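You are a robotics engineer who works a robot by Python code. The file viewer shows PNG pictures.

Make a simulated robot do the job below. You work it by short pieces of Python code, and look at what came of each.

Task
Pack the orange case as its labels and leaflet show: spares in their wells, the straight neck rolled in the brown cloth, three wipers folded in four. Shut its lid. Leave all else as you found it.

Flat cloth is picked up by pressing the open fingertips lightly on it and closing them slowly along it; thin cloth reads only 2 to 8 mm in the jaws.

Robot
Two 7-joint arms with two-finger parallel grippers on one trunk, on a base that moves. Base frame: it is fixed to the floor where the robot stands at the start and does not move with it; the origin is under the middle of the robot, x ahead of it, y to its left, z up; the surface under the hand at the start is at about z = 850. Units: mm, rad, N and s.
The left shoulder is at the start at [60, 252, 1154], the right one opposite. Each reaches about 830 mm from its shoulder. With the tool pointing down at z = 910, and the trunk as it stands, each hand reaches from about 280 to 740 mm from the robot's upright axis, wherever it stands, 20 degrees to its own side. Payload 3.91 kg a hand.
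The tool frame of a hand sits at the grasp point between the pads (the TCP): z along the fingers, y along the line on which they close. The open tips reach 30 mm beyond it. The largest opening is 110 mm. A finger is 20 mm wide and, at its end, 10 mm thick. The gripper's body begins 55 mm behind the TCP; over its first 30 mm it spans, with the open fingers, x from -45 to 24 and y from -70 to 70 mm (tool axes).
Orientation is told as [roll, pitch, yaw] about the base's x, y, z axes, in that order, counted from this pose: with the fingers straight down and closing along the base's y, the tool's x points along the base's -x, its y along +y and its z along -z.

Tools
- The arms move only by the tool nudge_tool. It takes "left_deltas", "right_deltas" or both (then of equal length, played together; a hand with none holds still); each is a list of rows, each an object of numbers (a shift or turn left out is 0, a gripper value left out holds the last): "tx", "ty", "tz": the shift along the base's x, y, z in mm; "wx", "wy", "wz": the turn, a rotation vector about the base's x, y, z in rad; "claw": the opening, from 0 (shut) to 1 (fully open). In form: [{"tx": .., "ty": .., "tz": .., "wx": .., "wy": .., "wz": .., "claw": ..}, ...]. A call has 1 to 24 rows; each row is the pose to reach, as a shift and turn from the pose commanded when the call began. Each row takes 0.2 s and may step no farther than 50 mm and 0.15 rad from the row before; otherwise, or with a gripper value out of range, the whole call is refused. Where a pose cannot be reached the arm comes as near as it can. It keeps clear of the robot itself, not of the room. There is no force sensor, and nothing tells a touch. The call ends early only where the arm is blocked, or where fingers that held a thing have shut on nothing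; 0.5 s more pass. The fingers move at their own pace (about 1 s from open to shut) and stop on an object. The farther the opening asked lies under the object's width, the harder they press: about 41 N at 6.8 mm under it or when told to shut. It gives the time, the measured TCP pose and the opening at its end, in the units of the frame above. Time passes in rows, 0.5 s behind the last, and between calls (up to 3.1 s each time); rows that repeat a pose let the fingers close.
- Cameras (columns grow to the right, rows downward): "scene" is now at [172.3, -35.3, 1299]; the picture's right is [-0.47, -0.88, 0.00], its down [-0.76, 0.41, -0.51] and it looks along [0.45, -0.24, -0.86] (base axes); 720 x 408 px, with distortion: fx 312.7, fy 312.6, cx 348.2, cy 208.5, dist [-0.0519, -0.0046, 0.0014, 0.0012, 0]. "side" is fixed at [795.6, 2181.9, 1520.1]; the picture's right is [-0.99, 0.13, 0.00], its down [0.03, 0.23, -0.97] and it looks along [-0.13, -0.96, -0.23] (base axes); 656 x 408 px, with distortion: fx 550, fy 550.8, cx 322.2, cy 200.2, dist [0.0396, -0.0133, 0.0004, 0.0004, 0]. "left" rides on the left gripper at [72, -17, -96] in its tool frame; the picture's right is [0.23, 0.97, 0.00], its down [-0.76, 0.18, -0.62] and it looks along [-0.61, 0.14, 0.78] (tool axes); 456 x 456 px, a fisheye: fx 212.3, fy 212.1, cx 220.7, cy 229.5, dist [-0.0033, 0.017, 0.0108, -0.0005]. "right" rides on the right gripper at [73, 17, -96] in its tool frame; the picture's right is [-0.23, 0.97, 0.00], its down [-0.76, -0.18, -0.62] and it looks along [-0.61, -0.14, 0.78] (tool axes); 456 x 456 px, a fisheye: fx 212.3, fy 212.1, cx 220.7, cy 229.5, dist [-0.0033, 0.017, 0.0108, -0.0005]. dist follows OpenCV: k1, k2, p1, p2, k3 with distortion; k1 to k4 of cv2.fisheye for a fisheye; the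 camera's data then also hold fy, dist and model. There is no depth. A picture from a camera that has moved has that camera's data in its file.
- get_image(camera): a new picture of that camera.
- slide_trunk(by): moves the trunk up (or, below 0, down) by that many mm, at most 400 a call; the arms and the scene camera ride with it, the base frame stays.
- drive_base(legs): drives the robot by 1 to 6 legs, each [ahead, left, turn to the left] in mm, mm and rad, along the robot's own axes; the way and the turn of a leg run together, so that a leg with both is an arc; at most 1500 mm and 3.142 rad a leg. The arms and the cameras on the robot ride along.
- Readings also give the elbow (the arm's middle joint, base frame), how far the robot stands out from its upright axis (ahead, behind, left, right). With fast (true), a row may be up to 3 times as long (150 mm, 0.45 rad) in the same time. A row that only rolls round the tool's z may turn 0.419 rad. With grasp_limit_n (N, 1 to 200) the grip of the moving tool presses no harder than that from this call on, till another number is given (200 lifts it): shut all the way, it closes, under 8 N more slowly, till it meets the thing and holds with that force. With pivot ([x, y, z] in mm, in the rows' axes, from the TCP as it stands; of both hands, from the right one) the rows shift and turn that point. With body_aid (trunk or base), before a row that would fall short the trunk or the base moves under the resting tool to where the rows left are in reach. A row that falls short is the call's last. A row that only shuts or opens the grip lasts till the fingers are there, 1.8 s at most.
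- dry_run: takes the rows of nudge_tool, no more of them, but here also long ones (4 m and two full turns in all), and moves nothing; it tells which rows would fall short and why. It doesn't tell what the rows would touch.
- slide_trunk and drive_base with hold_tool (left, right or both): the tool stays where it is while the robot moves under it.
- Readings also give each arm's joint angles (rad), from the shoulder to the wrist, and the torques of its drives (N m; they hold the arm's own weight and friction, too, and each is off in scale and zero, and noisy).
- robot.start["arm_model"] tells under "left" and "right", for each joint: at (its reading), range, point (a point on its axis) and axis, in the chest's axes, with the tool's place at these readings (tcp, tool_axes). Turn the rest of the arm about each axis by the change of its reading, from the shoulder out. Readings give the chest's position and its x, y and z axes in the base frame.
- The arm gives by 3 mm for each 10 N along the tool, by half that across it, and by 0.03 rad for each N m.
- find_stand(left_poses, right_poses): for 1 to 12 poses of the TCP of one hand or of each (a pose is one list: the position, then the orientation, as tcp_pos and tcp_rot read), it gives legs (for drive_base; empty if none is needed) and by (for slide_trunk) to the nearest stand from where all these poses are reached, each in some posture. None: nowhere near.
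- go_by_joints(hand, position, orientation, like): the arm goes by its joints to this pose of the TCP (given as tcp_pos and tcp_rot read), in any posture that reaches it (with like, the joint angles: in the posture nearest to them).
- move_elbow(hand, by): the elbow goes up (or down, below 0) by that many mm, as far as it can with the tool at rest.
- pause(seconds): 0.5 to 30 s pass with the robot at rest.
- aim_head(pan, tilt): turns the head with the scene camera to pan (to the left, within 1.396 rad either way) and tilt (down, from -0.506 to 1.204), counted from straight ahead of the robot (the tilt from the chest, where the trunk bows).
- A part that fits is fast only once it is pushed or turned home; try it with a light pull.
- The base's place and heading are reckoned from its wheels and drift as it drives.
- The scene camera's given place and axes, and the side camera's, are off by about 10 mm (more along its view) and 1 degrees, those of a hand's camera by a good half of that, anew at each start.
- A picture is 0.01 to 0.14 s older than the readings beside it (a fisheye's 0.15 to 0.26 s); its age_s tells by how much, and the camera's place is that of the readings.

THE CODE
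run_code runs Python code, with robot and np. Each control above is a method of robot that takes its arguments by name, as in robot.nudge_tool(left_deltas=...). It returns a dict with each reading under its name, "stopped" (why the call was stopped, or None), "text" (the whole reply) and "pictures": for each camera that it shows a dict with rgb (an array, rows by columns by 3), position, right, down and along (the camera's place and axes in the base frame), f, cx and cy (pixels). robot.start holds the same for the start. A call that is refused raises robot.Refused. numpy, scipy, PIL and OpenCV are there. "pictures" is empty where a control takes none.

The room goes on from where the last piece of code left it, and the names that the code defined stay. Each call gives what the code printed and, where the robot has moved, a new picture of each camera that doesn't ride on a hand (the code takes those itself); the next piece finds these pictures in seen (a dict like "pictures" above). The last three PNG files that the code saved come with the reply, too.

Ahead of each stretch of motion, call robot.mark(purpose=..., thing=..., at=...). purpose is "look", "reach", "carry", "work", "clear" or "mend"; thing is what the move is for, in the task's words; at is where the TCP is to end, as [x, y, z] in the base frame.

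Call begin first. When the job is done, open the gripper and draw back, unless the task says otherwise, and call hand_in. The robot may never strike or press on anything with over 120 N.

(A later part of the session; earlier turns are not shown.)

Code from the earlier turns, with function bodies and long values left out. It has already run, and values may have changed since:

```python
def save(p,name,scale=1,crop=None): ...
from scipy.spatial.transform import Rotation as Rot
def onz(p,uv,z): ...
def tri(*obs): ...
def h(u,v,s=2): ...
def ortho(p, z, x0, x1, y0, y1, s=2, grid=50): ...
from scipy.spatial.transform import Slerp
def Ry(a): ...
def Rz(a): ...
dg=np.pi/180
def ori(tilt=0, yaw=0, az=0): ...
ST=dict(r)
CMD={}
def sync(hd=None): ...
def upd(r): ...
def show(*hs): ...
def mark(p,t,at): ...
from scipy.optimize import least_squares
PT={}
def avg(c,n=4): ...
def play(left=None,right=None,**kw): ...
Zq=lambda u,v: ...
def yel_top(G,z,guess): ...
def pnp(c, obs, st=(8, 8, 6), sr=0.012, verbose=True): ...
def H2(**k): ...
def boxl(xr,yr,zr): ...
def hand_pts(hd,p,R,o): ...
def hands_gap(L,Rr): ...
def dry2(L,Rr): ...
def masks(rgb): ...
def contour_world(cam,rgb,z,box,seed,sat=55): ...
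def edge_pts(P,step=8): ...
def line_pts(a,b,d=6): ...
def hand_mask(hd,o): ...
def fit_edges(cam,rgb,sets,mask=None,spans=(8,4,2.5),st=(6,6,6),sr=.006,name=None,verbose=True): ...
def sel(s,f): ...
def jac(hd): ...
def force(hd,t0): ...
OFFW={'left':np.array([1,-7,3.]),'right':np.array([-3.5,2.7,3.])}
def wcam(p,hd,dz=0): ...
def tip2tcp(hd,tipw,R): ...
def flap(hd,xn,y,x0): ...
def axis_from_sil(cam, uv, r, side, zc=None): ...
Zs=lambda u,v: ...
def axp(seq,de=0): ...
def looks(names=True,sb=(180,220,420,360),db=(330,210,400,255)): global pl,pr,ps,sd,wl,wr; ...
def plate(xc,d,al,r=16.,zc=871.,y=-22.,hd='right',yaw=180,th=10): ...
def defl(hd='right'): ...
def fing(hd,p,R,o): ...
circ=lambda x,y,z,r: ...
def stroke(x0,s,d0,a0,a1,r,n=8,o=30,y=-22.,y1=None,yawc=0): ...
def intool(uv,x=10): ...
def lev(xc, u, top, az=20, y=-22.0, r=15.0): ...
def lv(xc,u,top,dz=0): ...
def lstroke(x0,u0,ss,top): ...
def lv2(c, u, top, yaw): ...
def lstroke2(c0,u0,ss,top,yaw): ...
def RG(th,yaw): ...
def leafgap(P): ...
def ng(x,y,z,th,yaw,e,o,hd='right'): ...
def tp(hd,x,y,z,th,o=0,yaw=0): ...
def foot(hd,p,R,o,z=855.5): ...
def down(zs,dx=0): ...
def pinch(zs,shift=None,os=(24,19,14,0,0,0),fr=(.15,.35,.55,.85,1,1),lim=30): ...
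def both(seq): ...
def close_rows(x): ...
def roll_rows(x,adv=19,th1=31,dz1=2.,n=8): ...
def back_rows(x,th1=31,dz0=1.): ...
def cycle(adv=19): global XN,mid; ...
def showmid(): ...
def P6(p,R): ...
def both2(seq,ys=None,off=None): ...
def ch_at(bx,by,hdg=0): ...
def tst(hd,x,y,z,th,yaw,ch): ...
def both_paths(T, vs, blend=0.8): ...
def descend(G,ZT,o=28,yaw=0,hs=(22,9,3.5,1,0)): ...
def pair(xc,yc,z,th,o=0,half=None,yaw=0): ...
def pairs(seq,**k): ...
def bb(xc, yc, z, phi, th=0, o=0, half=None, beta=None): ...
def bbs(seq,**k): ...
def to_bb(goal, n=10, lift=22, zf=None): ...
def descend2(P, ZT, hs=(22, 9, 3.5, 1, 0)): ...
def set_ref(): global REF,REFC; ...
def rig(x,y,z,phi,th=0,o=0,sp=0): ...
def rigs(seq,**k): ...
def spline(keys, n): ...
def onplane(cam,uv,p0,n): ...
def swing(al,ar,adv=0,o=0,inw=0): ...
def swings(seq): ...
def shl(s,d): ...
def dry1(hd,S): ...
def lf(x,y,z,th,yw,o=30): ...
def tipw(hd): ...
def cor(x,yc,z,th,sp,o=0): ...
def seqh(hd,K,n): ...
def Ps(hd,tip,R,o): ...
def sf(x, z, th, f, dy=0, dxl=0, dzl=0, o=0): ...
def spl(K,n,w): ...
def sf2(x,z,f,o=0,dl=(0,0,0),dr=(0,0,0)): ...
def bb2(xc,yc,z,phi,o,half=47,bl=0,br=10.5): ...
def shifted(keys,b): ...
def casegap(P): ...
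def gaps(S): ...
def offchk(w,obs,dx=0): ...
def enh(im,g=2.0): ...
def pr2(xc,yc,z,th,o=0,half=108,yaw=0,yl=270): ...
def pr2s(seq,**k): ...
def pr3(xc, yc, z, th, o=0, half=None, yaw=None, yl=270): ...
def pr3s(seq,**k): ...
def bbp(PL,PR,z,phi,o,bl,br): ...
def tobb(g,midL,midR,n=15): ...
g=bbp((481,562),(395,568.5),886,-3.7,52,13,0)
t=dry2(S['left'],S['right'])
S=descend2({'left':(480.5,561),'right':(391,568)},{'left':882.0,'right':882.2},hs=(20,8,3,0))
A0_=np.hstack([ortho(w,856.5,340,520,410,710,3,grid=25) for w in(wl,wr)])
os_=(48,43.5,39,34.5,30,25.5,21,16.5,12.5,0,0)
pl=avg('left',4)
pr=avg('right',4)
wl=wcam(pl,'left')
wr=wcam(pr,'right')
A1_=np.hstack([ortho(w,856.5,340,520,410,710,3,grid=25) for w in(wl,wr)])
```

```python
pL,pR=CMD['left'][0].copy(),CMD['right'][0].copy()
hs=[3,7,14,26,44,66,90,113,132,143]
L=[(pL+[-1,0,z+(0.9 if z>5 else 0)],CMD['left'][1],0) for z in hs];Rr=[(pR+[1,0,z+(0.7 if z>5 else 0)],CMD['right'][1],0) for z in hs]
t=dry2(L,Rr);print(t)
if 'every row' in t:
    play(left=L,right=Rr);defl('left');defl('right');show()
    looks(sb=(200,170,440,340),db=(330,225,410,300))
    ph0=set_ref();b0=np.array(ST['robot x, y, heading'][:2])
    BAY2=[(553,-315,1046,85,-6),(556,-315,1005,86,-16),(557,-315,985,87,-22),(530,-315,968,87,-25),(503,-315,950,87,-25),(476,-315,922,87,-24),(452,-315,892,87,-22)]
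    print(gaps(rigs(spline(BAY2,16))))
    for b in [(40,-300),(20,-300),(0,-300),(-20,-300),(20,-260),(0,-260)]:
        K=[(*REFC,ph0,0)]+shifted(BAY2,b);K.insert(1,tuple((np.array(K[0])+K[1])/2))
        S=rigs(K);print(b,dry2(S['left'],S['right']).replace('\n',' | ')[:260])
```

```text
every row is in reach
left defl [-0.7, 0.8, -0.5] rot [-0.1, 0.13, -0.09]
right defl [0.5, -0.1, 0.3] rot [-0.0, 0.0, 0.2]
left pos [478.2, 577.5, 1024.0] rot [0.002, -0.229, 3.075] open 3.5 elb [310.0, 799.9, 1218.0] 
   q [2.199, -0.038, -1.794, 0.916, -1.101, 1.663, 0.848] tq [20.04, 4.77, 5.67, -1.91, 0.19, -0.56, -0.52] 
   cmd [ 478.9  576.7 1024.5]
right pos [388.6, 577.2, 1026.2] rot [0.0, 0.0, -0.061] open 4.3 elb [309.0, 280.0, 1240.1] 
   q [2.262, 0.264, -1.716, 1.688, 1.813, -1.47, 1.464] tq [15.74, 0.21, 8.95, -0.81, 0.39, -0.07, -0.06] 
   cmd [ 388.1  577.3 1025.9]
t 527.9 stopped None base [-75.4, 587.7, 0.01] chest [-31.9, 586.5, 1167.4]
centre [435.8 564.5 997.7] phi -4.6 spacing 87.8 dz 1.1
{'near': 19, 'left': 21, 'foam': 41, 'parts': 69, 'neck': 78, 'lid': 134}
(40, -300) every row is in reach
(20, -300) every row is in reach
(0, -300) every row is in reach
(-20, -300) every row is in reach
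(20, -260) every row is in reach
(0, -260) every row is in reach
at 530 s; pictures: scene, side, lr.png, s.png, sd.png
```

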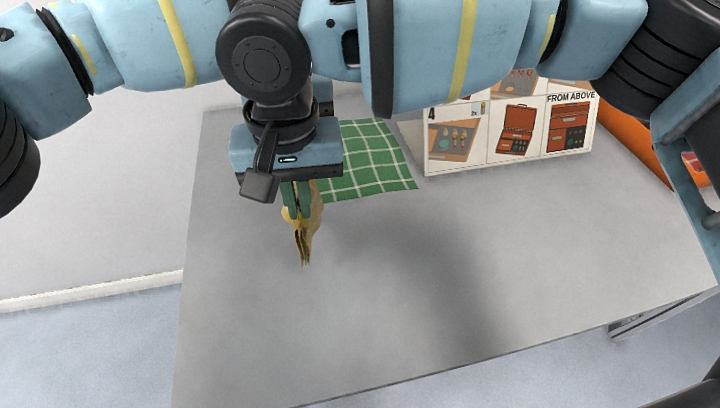

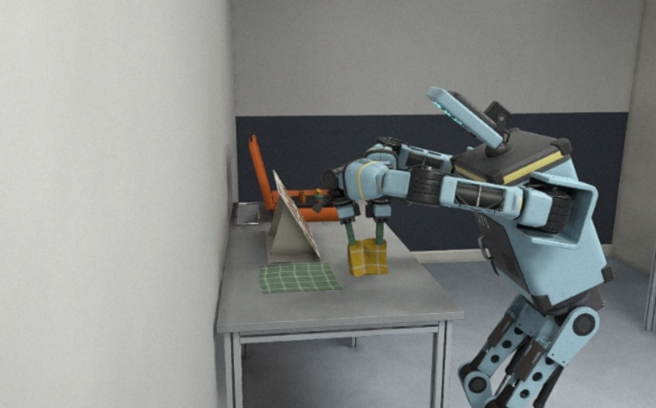

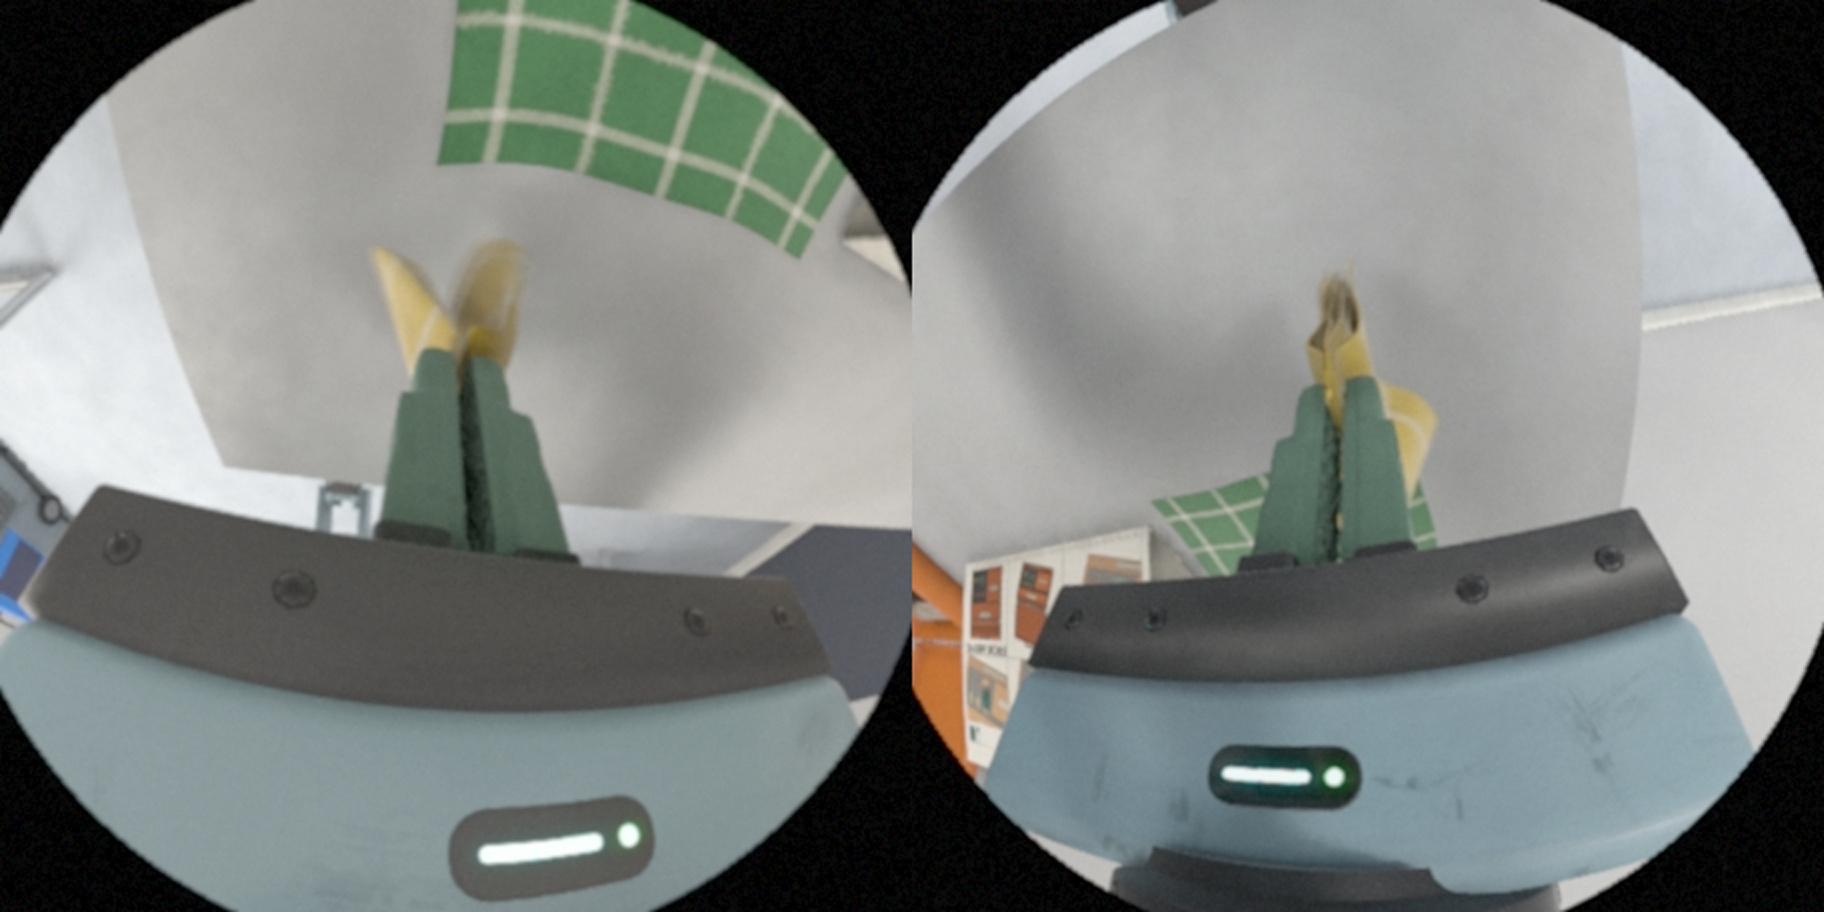

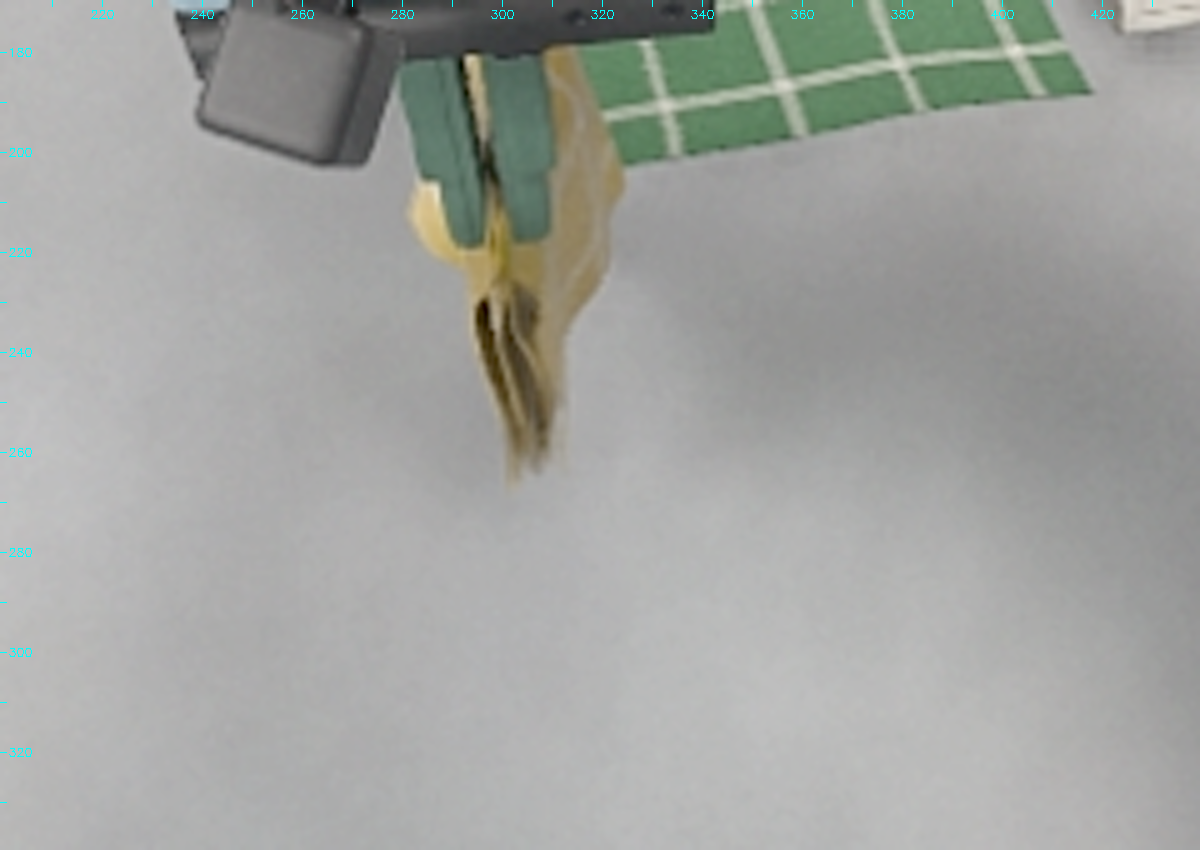

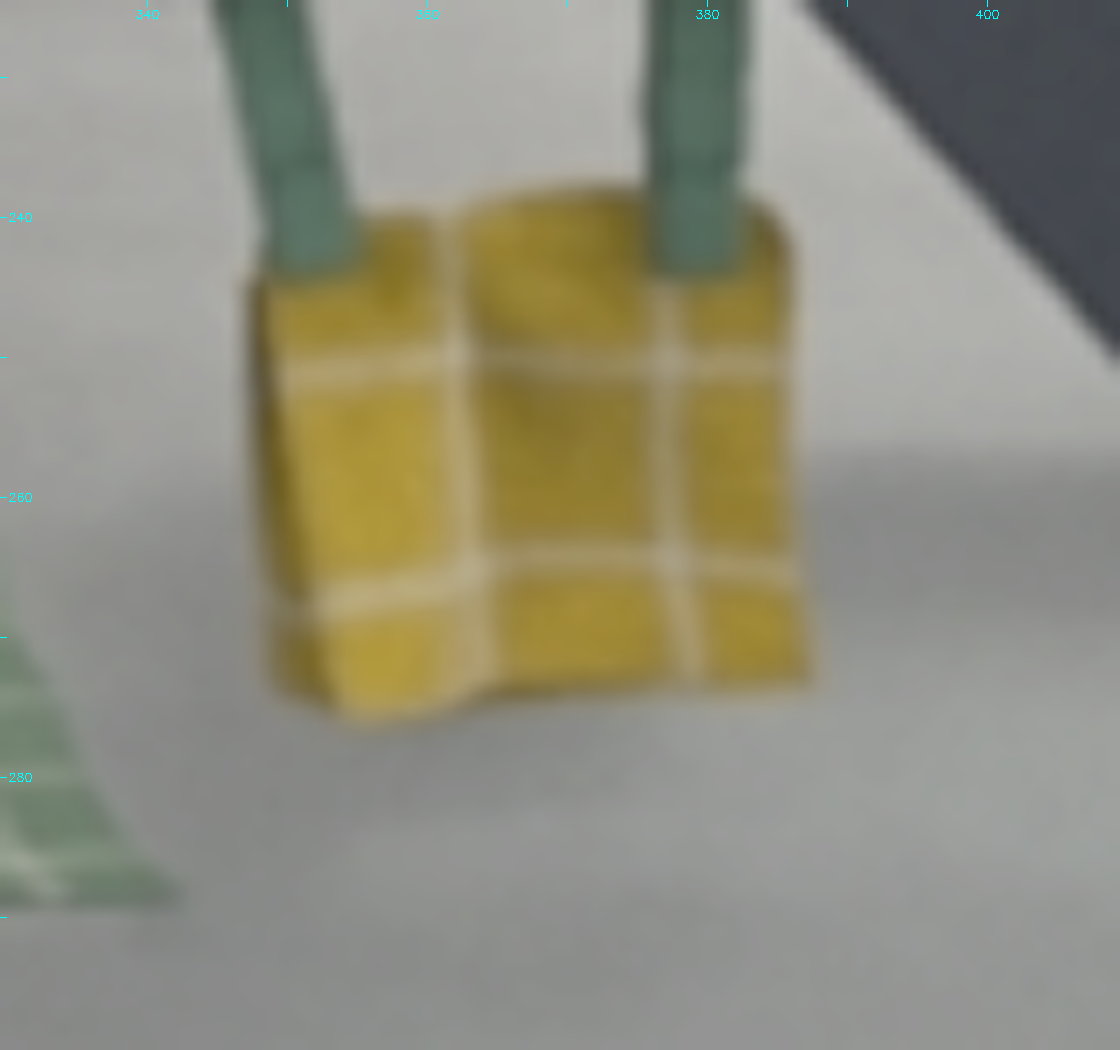

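```python
bN=(25,-270)
k1=shifted([(565,-315,1046,85,-18)],bN)[0]
K=[(*REFC,ph0,0),tuple((np.array([*REFC,ph0,0])+k1)/2+[0,0,8,0,2]),k1]
S=rigs(spline(K,15));print(hands_gap(S['left'],S['right']));t=dry2(S['left'],S['right']);print(t)
if 'every row' in t:
    mark('carry','yellow wiper',[452,-315,920])
    if play(**S):
        defl('left');defl('right')
        hb=ST['robot x, y, heading'];d=Rz(-hb[2])@np.array([bN[0]-hb[0],bN[1]-hb[1]+18,0])
        r=upd(robot.drive_base(legs=[[float(d[0]),float(d[1]),float(-hb[2])]]));sync()
    show();looks(sb=(220,130,480,340),db=(280,150,360,230));looks(sb=(220,130,480,340),db=(280,150,360,230))
```

```text
[17, 17, 18, 19, 20, 21, 22, 22, 23, 24, 24, 25, 25, 26, 26]
every row is in reach
left defl [-0.6, -0.1, 0.0] rot [-0.4, -0.1, -0.32]
right defl [0.3, 0.8, -0.0] rot [0.28, 0.1, 0.28]
left pos [541.9, -234.8, 1070.8] rot [0.323, -0.227, -1.739] open 3.5 elb [359.1, 86.0, 1318.1] 
   q [2.562, 0.339, -2.011, 1.733, -1.278, 0.941, 2.744] tq [15.92, 4.82, 5.0, -4.63, -0.07, -0.07, -0.38] 
   cmd [ 541.9 -234.8 1070.8]
right pos [535.9, -334.6, 1073.6] rot [-0.312, 0.0, 1.483] open 4.3 elb [373.0, -618.9, 1252.0] 
   q [2.318, 0.445, -1.667, 1.784, 1.548, -1.503, -0.154] tq [16.08, 1.24, 8.33, -2.05, -0.5, -0.71, -0.06] 
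   cmd [ 535.9 -334.6 1073.6]
t 541.1 stopped None base [15.6, -247.3, -0.008] chest [58.1, -249.4, 1166.0]
at 542 s; pictures: scene, side, lr.png, s.png, sd.png
```

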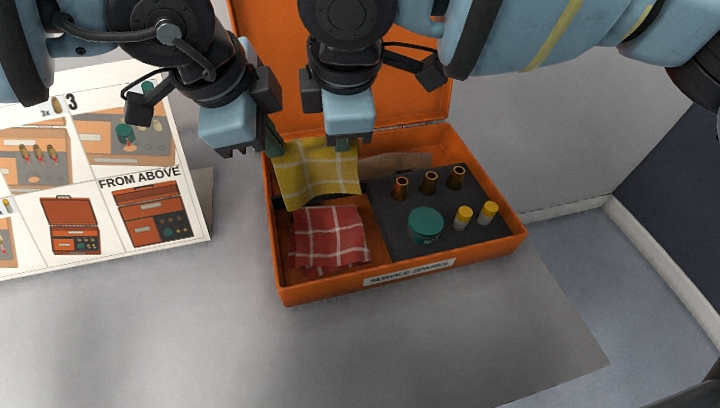

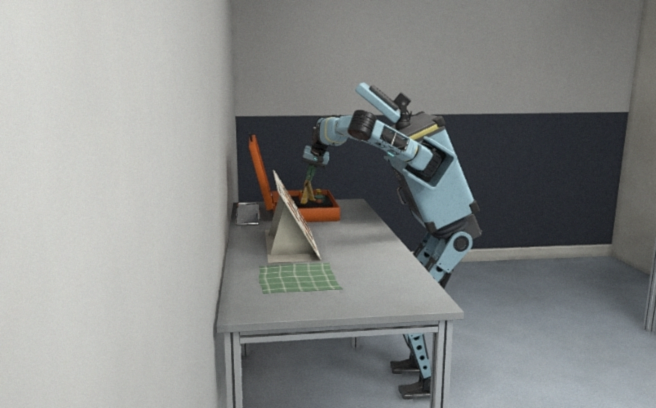

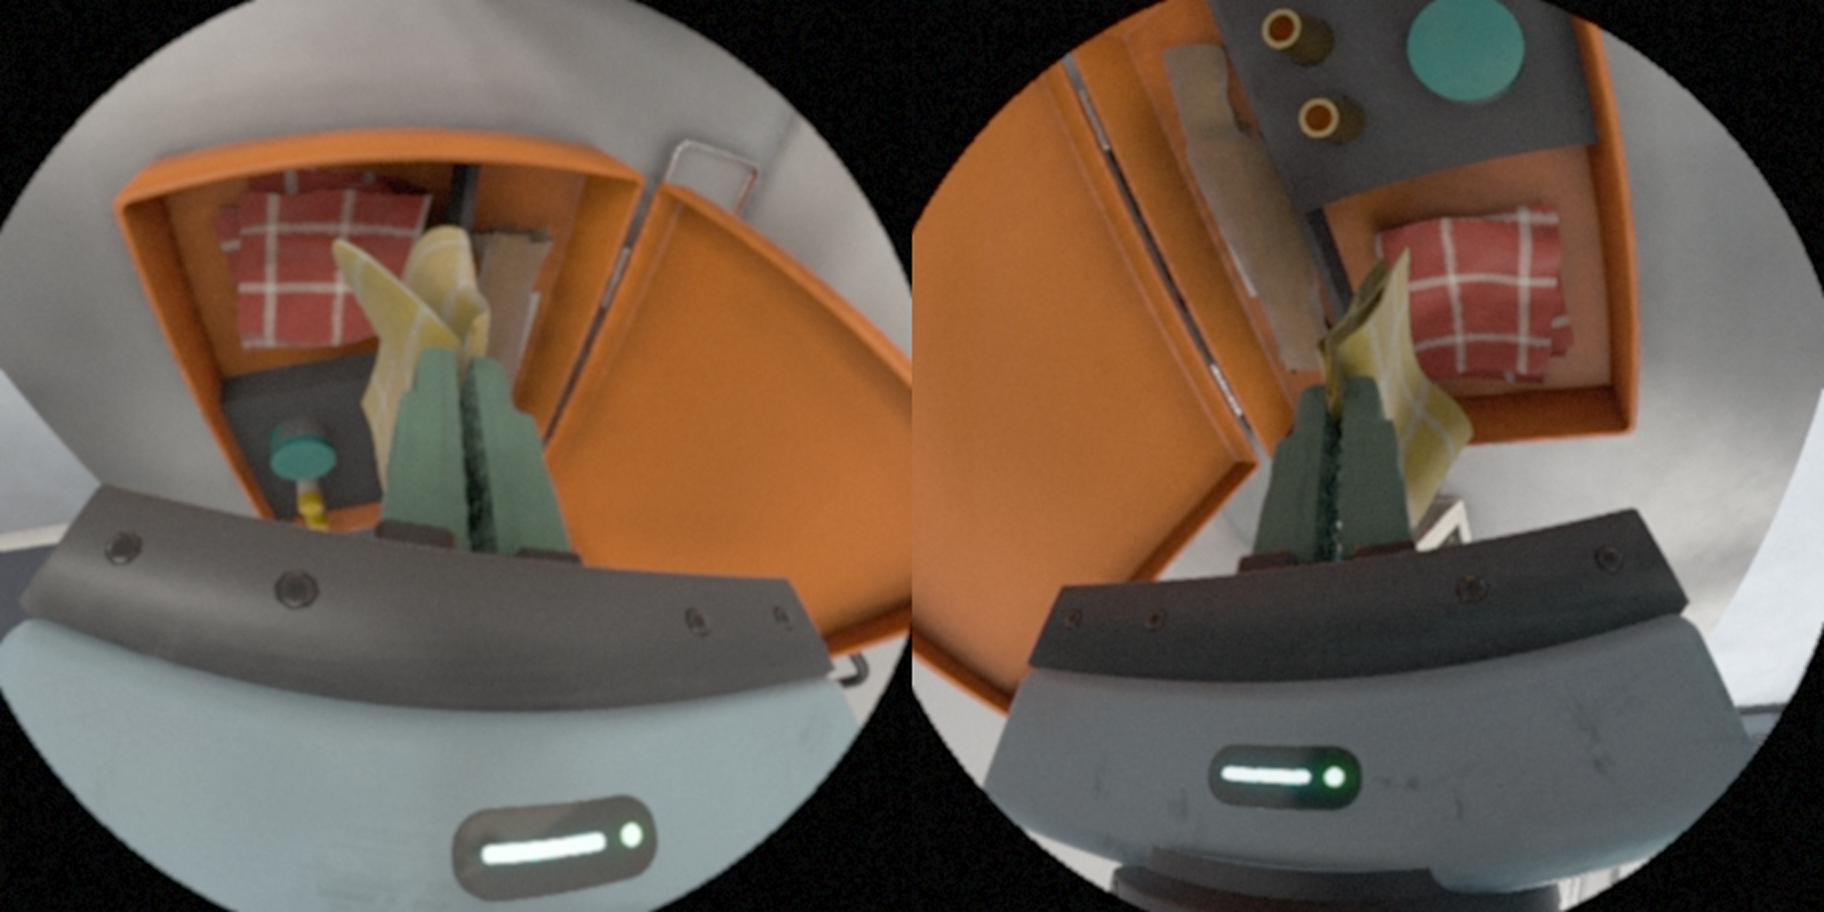

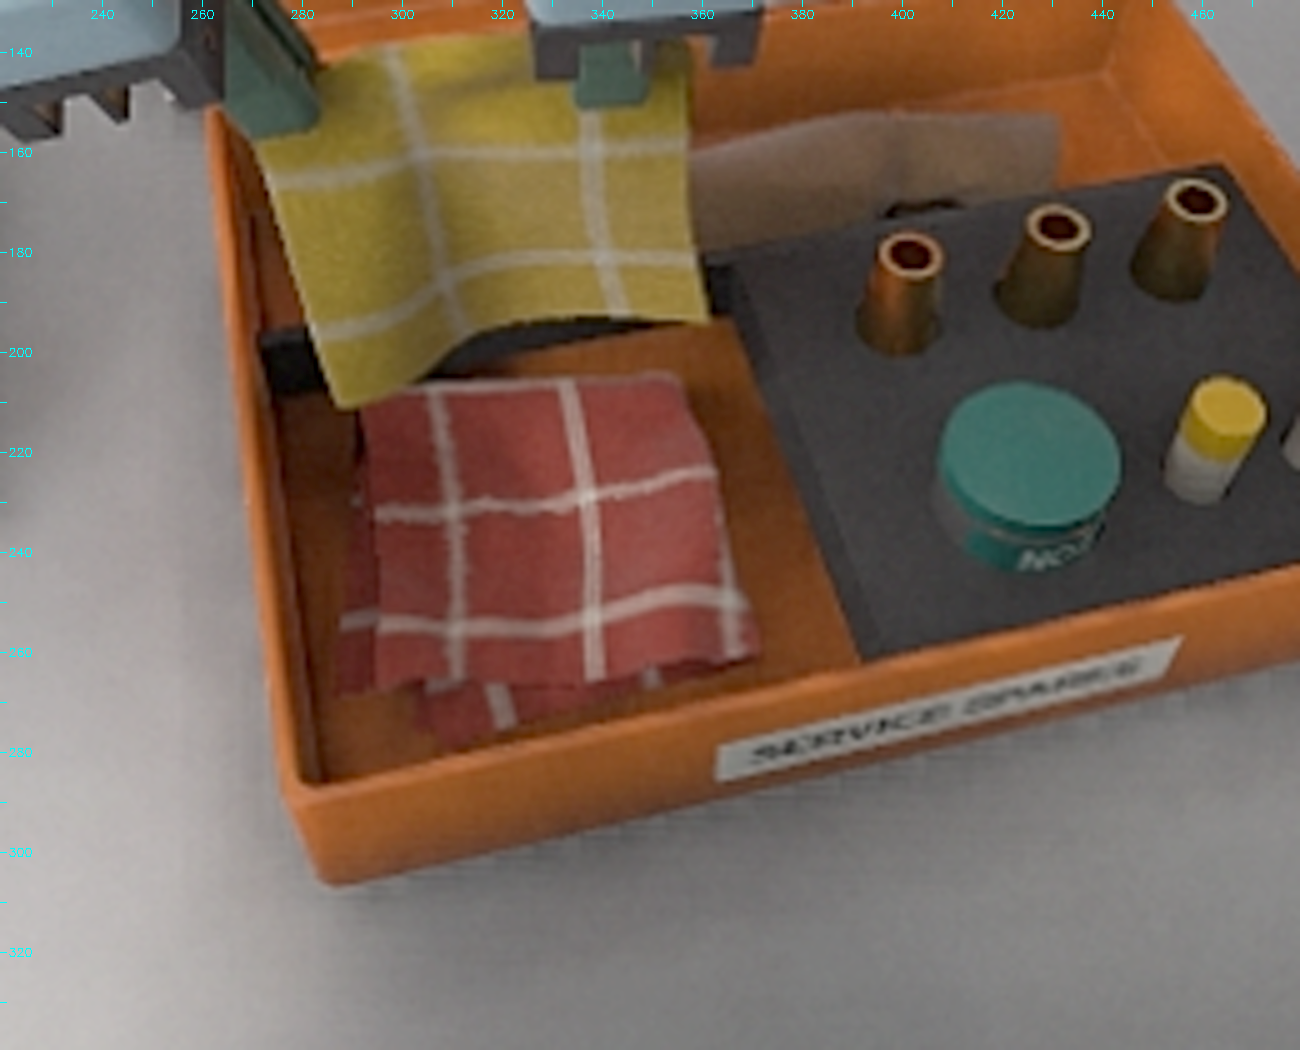

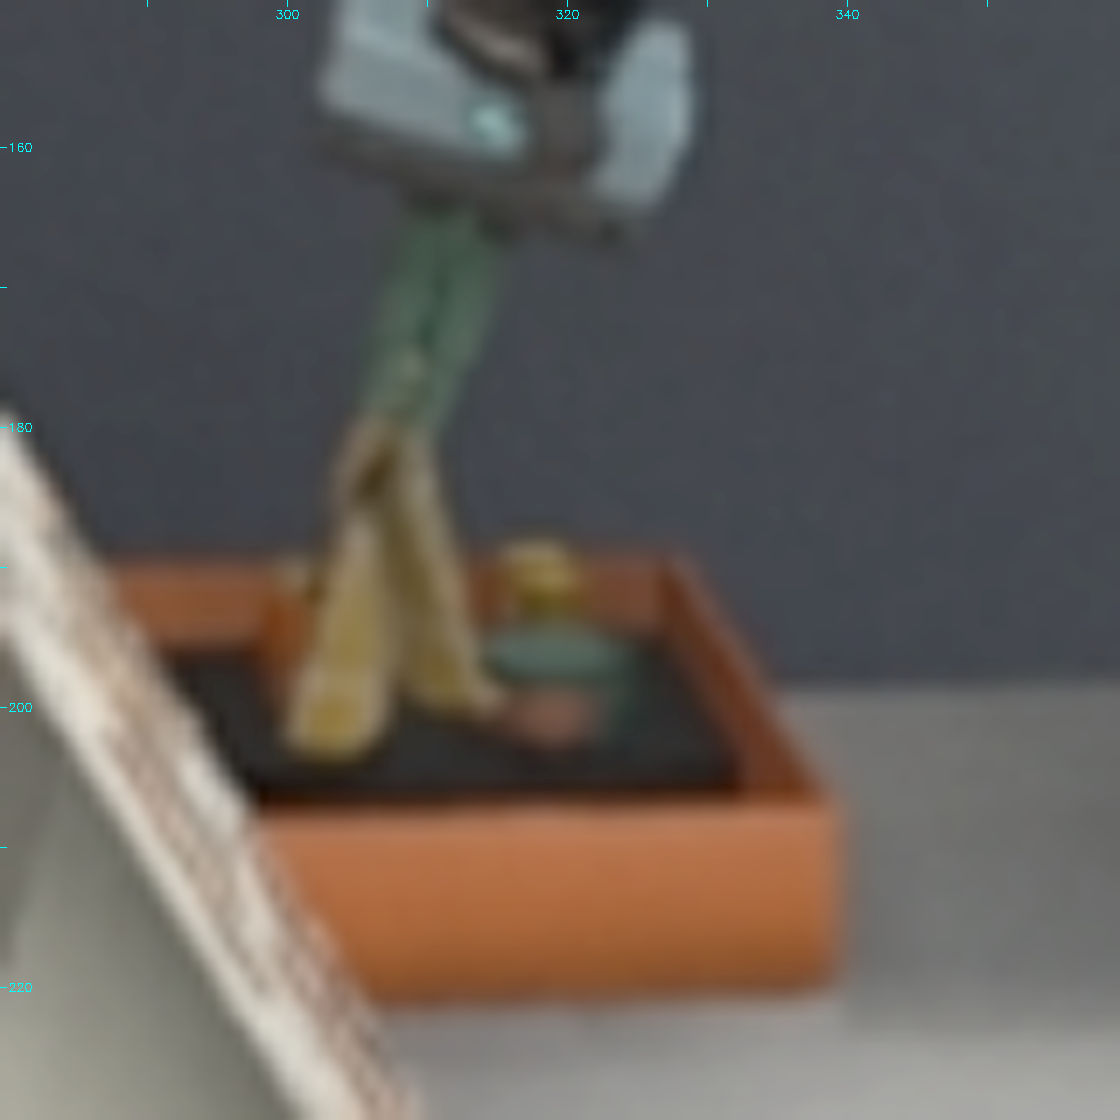

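```python
dl=offchk(wl,dict(cNL=(116,207),cFL=(642,181)))
dr=offchk(wr,dict(n1t=(1318,117),n2t=(1282,28),fi=(1323,207),cNL=(1635,433)),912)
print(onz(wl,h(302,459),920).round(1),onz(wr,h(1465-912,47),920).round(1))
# red wiper's top layer by both cameras
for nm,a,b in[('x1',(271,229),(1523,343)),('x2',(270,289),(1524,283)),('x3',(344,225),(1462,341))]:
    print(nm,tri((wl,h(*a)),(wr,h(b[0]-912,b[1]))))
print(dl,dr,tipw('left'),tipw('right'))
```

```text
cNL [ 418.  -233.8  916.8] [-22.1   8.5   0. ]
cFL [ 711.1 -219.6  916.7] [-20.9  -5.9   0. ]
n1t [ 568.2 -453.8  930. ] [-27.5  -4.    0. ]
n2t [ 569.7 -508.4  930. ] [-29.1  -3.8   0. ]
fi [ 599.1 -403.2  891.2] [-15.3  -5.1   0. ]
cNL [ 414.9 -224.3  916.8] [-19.   -0.9   0. ]
[ 491.2 -460.5  920. ] [ 487.3 -468.2  920. ]
x1 (array([ 491.5, -278.5,  875.5]), array([0.5, 0.5]))
x2 (array([ 485.4, -323.1,  875.2]), array([0.9, 0.9]))
x3 (array([ 537.1, -282.5,  870.3]), array([1., 1.]))
[-21.5   1.3   0. ] [-22.7  -3.5   0. ] [ 557.5 -258.8 1046.1] [ 549.  -344.7 1046.3]
at 542 s; pictures: none, as the robot has not moved
```

```python
PT['tint']=np.array([458,-470,920.])
def fitoff(obsl,obsr):
    # common shift and heading for both hands' cameras, about the point between the hands
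    c0=(tipw('left')+tipw('right'))/2
    def f(x):
        r=[]
        for w,obs,dx in((wl,obsl,0),(wr,obsr,912)):
            for k,(u,v) in obs.items():
                X=onz(w,h(u-dx,v),PT[k][2]);Y=Rz(x[2])@(X-c0)+c0+[x[0],x[1],0];r+=list((Y-PT[k])[:2])
        return np.array(r)
    s=least_squares(f,[0,0,0],loss='soft_l1',f_scale=2);print('shift',s.x[:2].round(1),'heading',round(s.x[2]/dg,2),'res',s.fun.round(0));return np.array([*s.x[:2],0])
d=fitoff(dict(cNL=(116,207),cFL=(642,181),tint=(302,459)),dict(n1t=(1318,117),n2t=(1282,28),cNL=(1635,433),tint=(1465,47),fi=(1323,207)))
for hd in OFFW: OFFW[hd]=OFFW[hd]+d
wl=wcam(pl,'left');wr=wcam(pr,'right')
save(enh(np.hstack([ortho(w,872,380,700,-480,-200,3,grid=25) for w in(wl,wr)])),'a.png')
c=(tipw('left')+tipw('right'))/2;print(c)
K=[(*c,84.4,-18),(490,-312,1030,86,2),(462,-315,1005,87,18),(456,-315,982,87,25),(464,-315,974,87,26),(485,-315,964,87,27),(512,-315,946,87,26),(538,-315,918,87,24),(553,-315,897,87,22)]
S=rigs(spline(K,22));print(gaps(S));print(dry2(S['left'],S['right']))
```

```text
shift [-23.3  -3.6] heading -1.66 res [  1.  -8.  -0.  -2.   5.   8.  -0.   0.  -0.  -0.  -2.   1.   1.   0. -11.   0.]
[ 530.  -305.3 1046.2]
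{'near': 80, 'left': 24, 'foam': 41, 'parts': 68, 'neck': 7, 'lid': 47}
every row is in reach
at 542 s; pictures: scene, side, a.png
```

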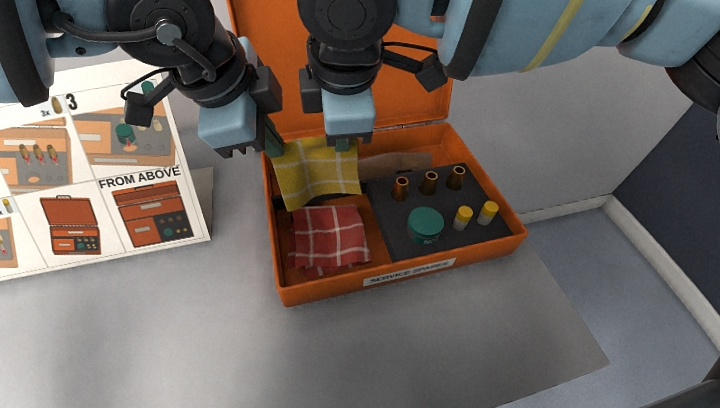

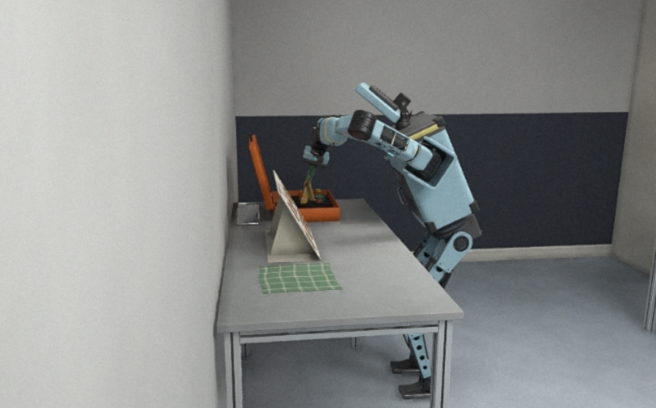

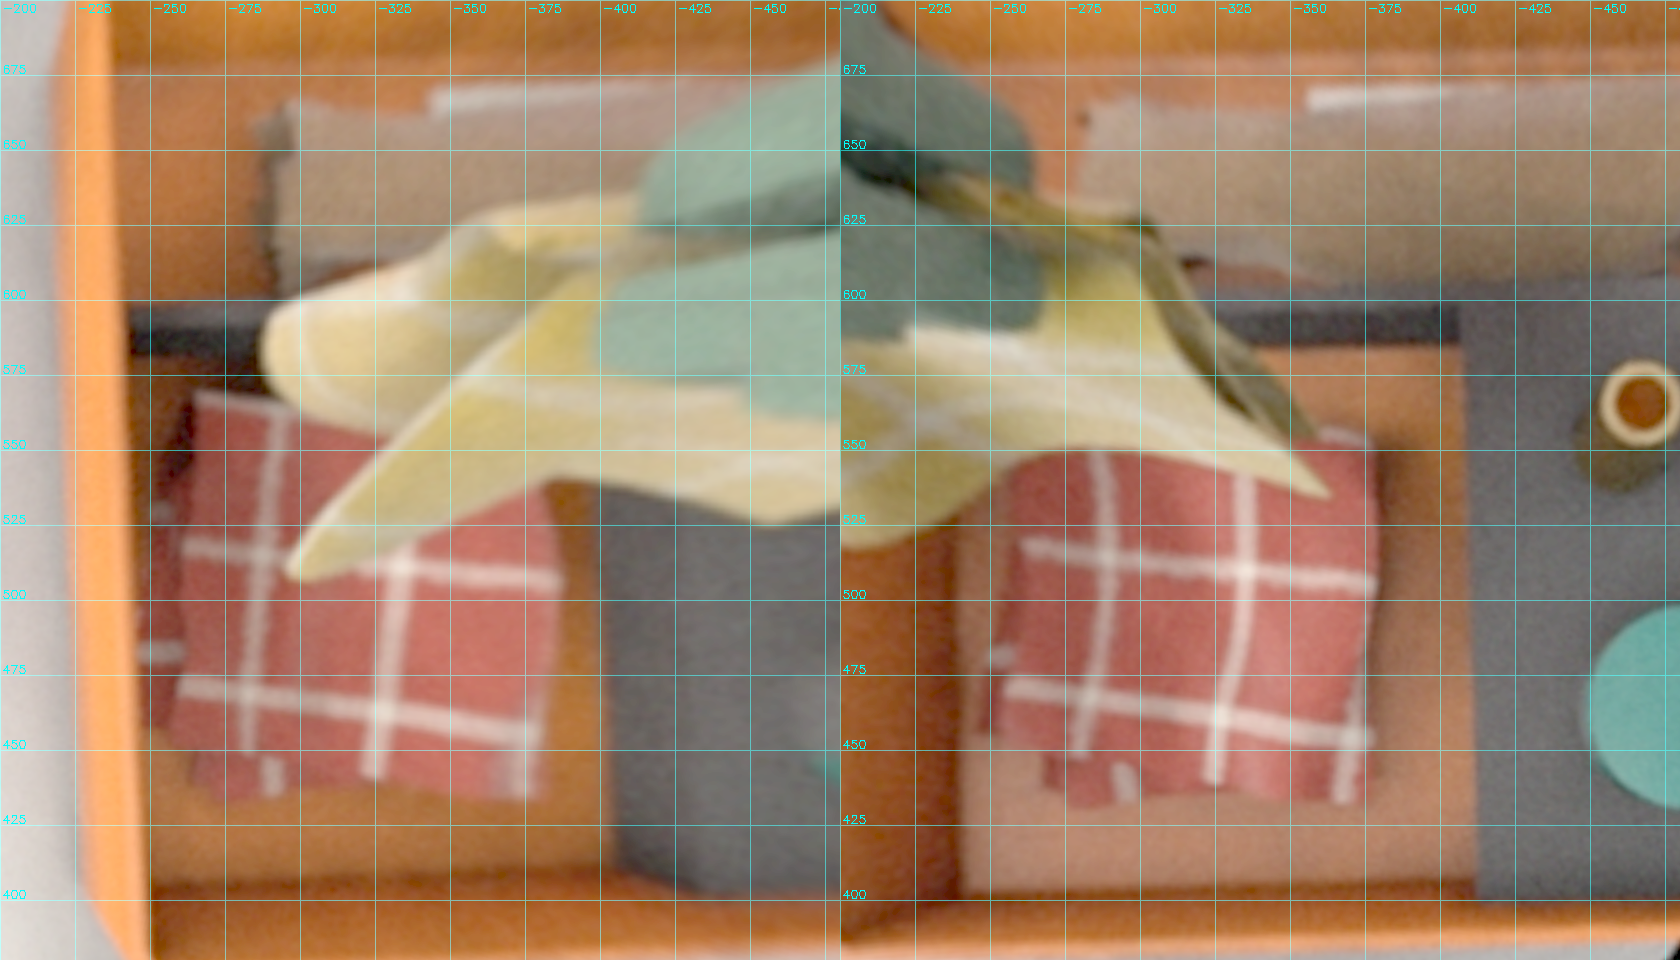

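```python
K=[(*c,84.4,-18),(492,-311,1030,86.5,1),(464,-315,1006,88,17),(455,-315,982,88.5,25)]
S=rigs(spline(K,10));print(gaps(S));t=dry2(S['left'],S['right']);print(t)
if 'every row' in t:
    play(**S);defl('left');defl('right');looks(sb=(240,150,440,320),db=(300,165,360,225))
```

```text
{'near': 81, 'left': 66, 'foam': 96, 'parts': 83, 'neck': 132, 'lid': 155}
every row is in reach
left defl [0.6, 0.2, -0.5] rot [-0.23, -0.06, 0.18]
right defl [0.0, 1.6, 0.0] rot [0.2, -0.02, 0.09]
at 545 s; pictures: scene, side, lr.png, s.png, sd.png
```

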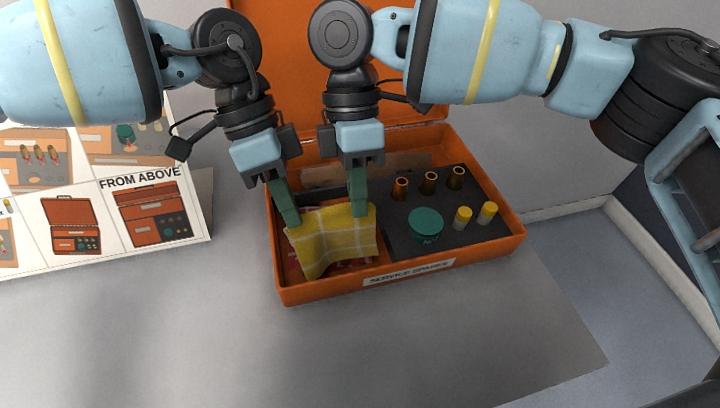

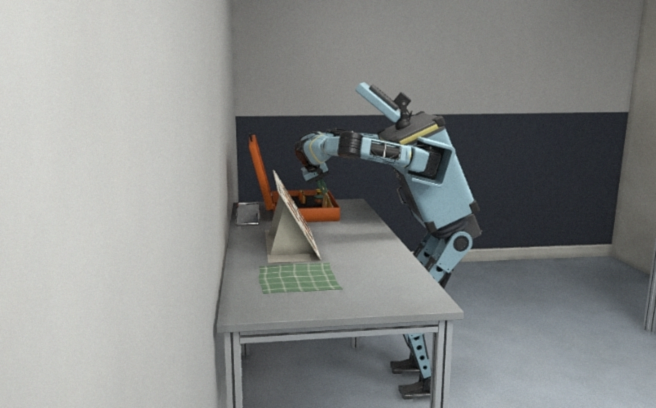

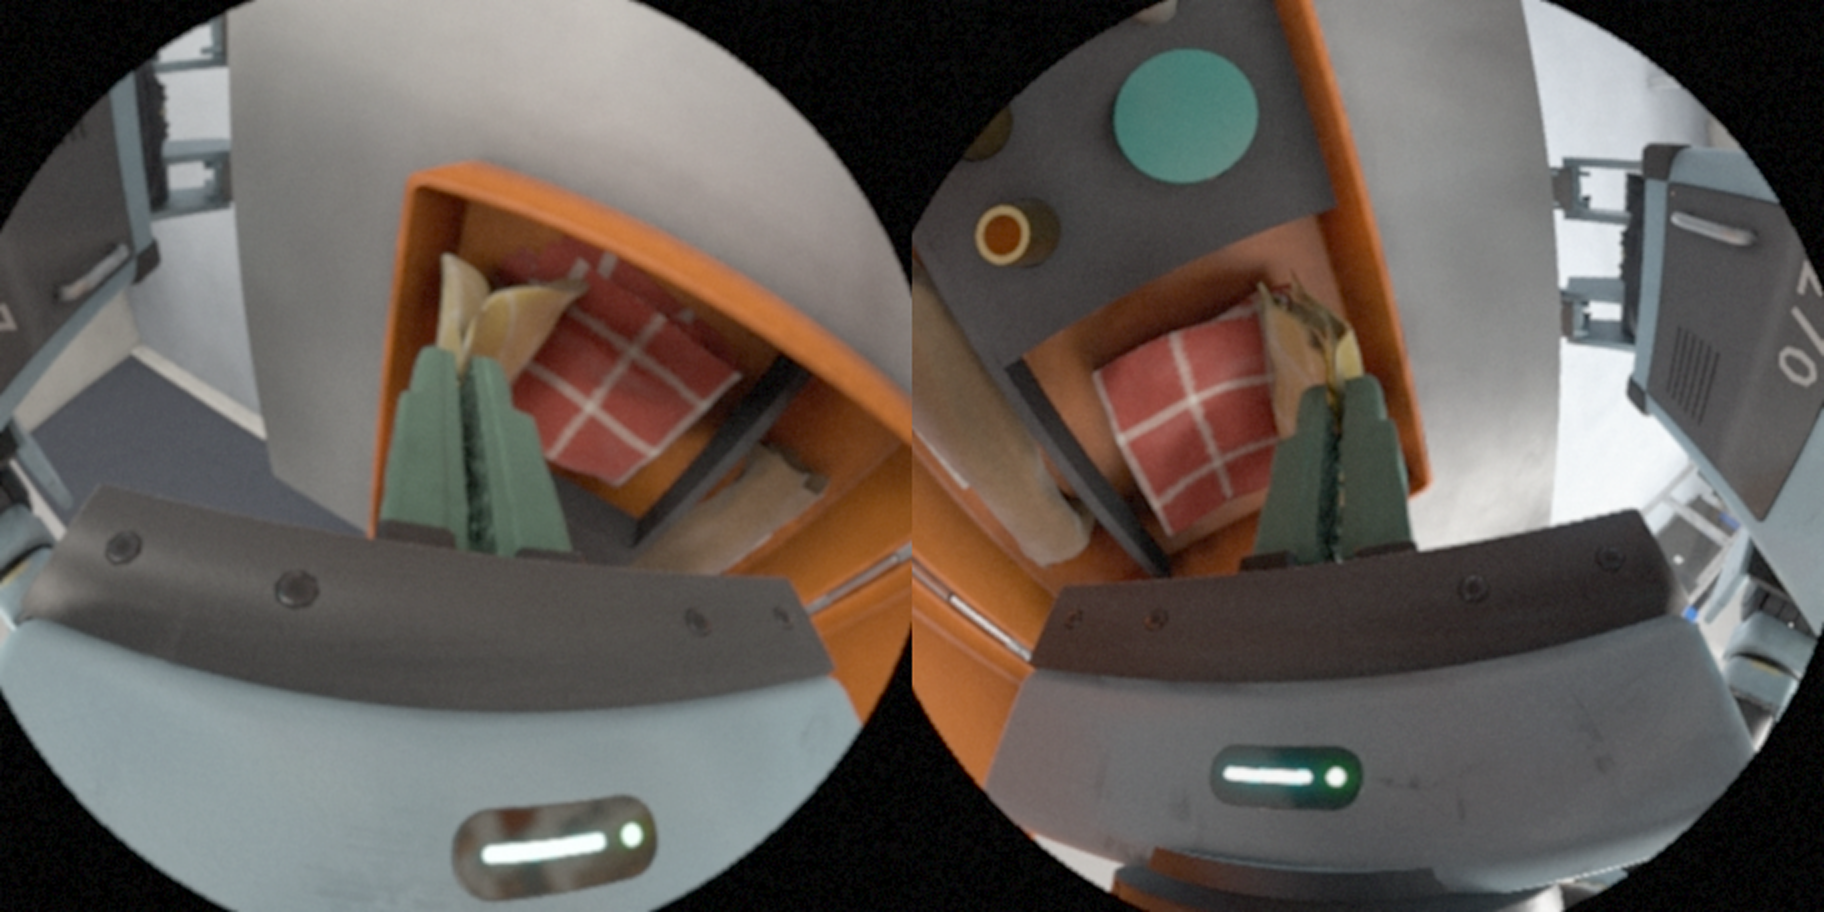

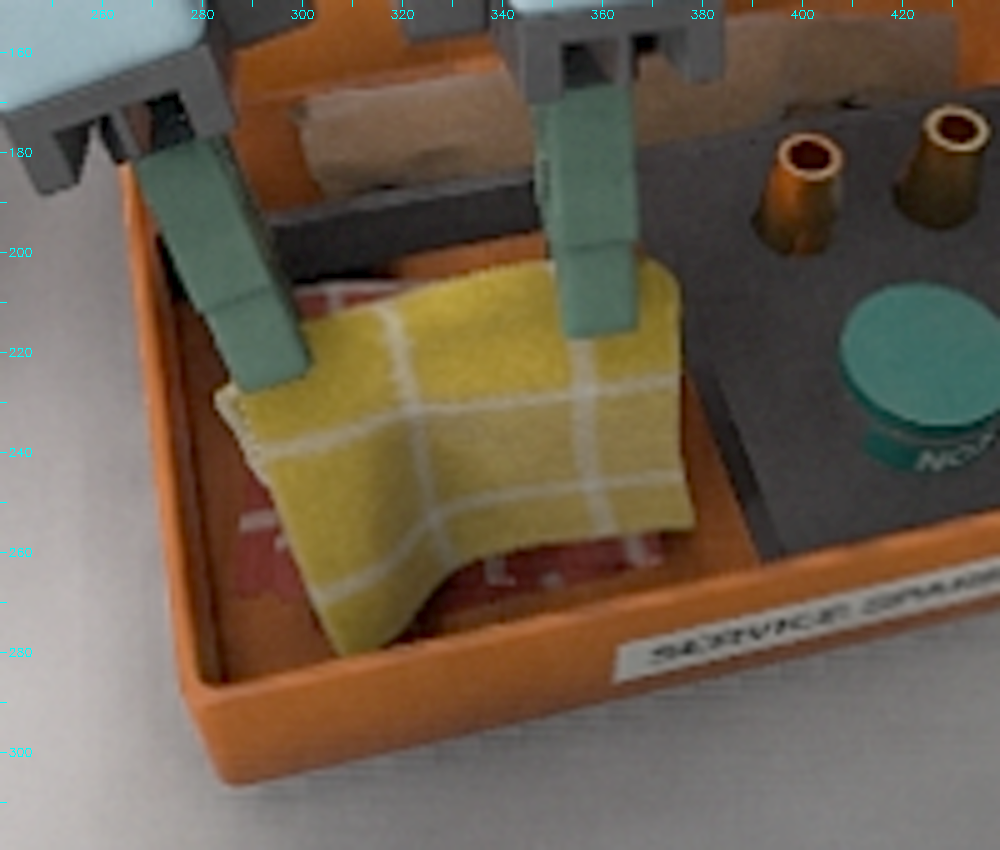

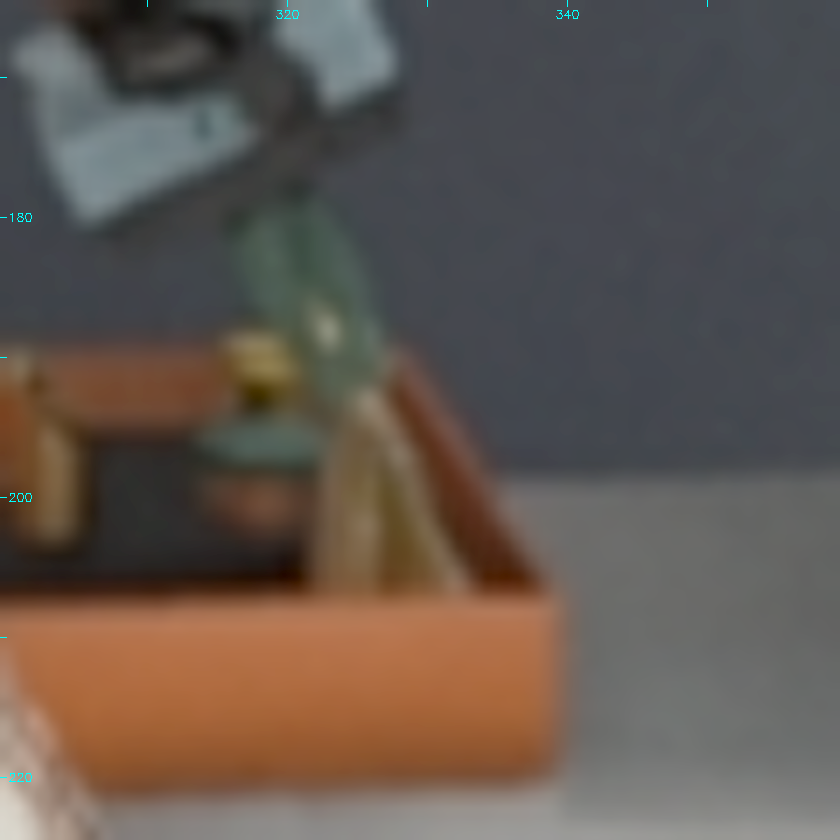

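```python
K=[(455,-315,982,88.5,25),(463,-315,974,88.5,26),(487,-315,967,88.5,27),(514,-315,948,88.5,26),(540,-315,918,88.5,24),(555,-315,895,88.5,22)]
S=rigs([k+(0,-1.5) for k in spline(K,11)]);print(gaps(S));t=dry2(S['left'],S['right']);print(t)
if 'every row' in t:
    play(**S);defl('left');defl('right');looks(sb=(240,150,440,320),db=(300,165,360,225))
```

```text
{'near': 80, 'left': 23, 'foam': 42, 'parts': 70, 'neck': 5, 'lid': 47}
every row is in reach
left defl [0.2, 0.8, -0.5] rot [-0.25, -0.11, 0.17]
right defl [-0.5, 0.8, 0.2] rot [0.07, -0.23, 0.01]
at 547 s; pictures: scene, side, lr.png, s.png, sd.png
```

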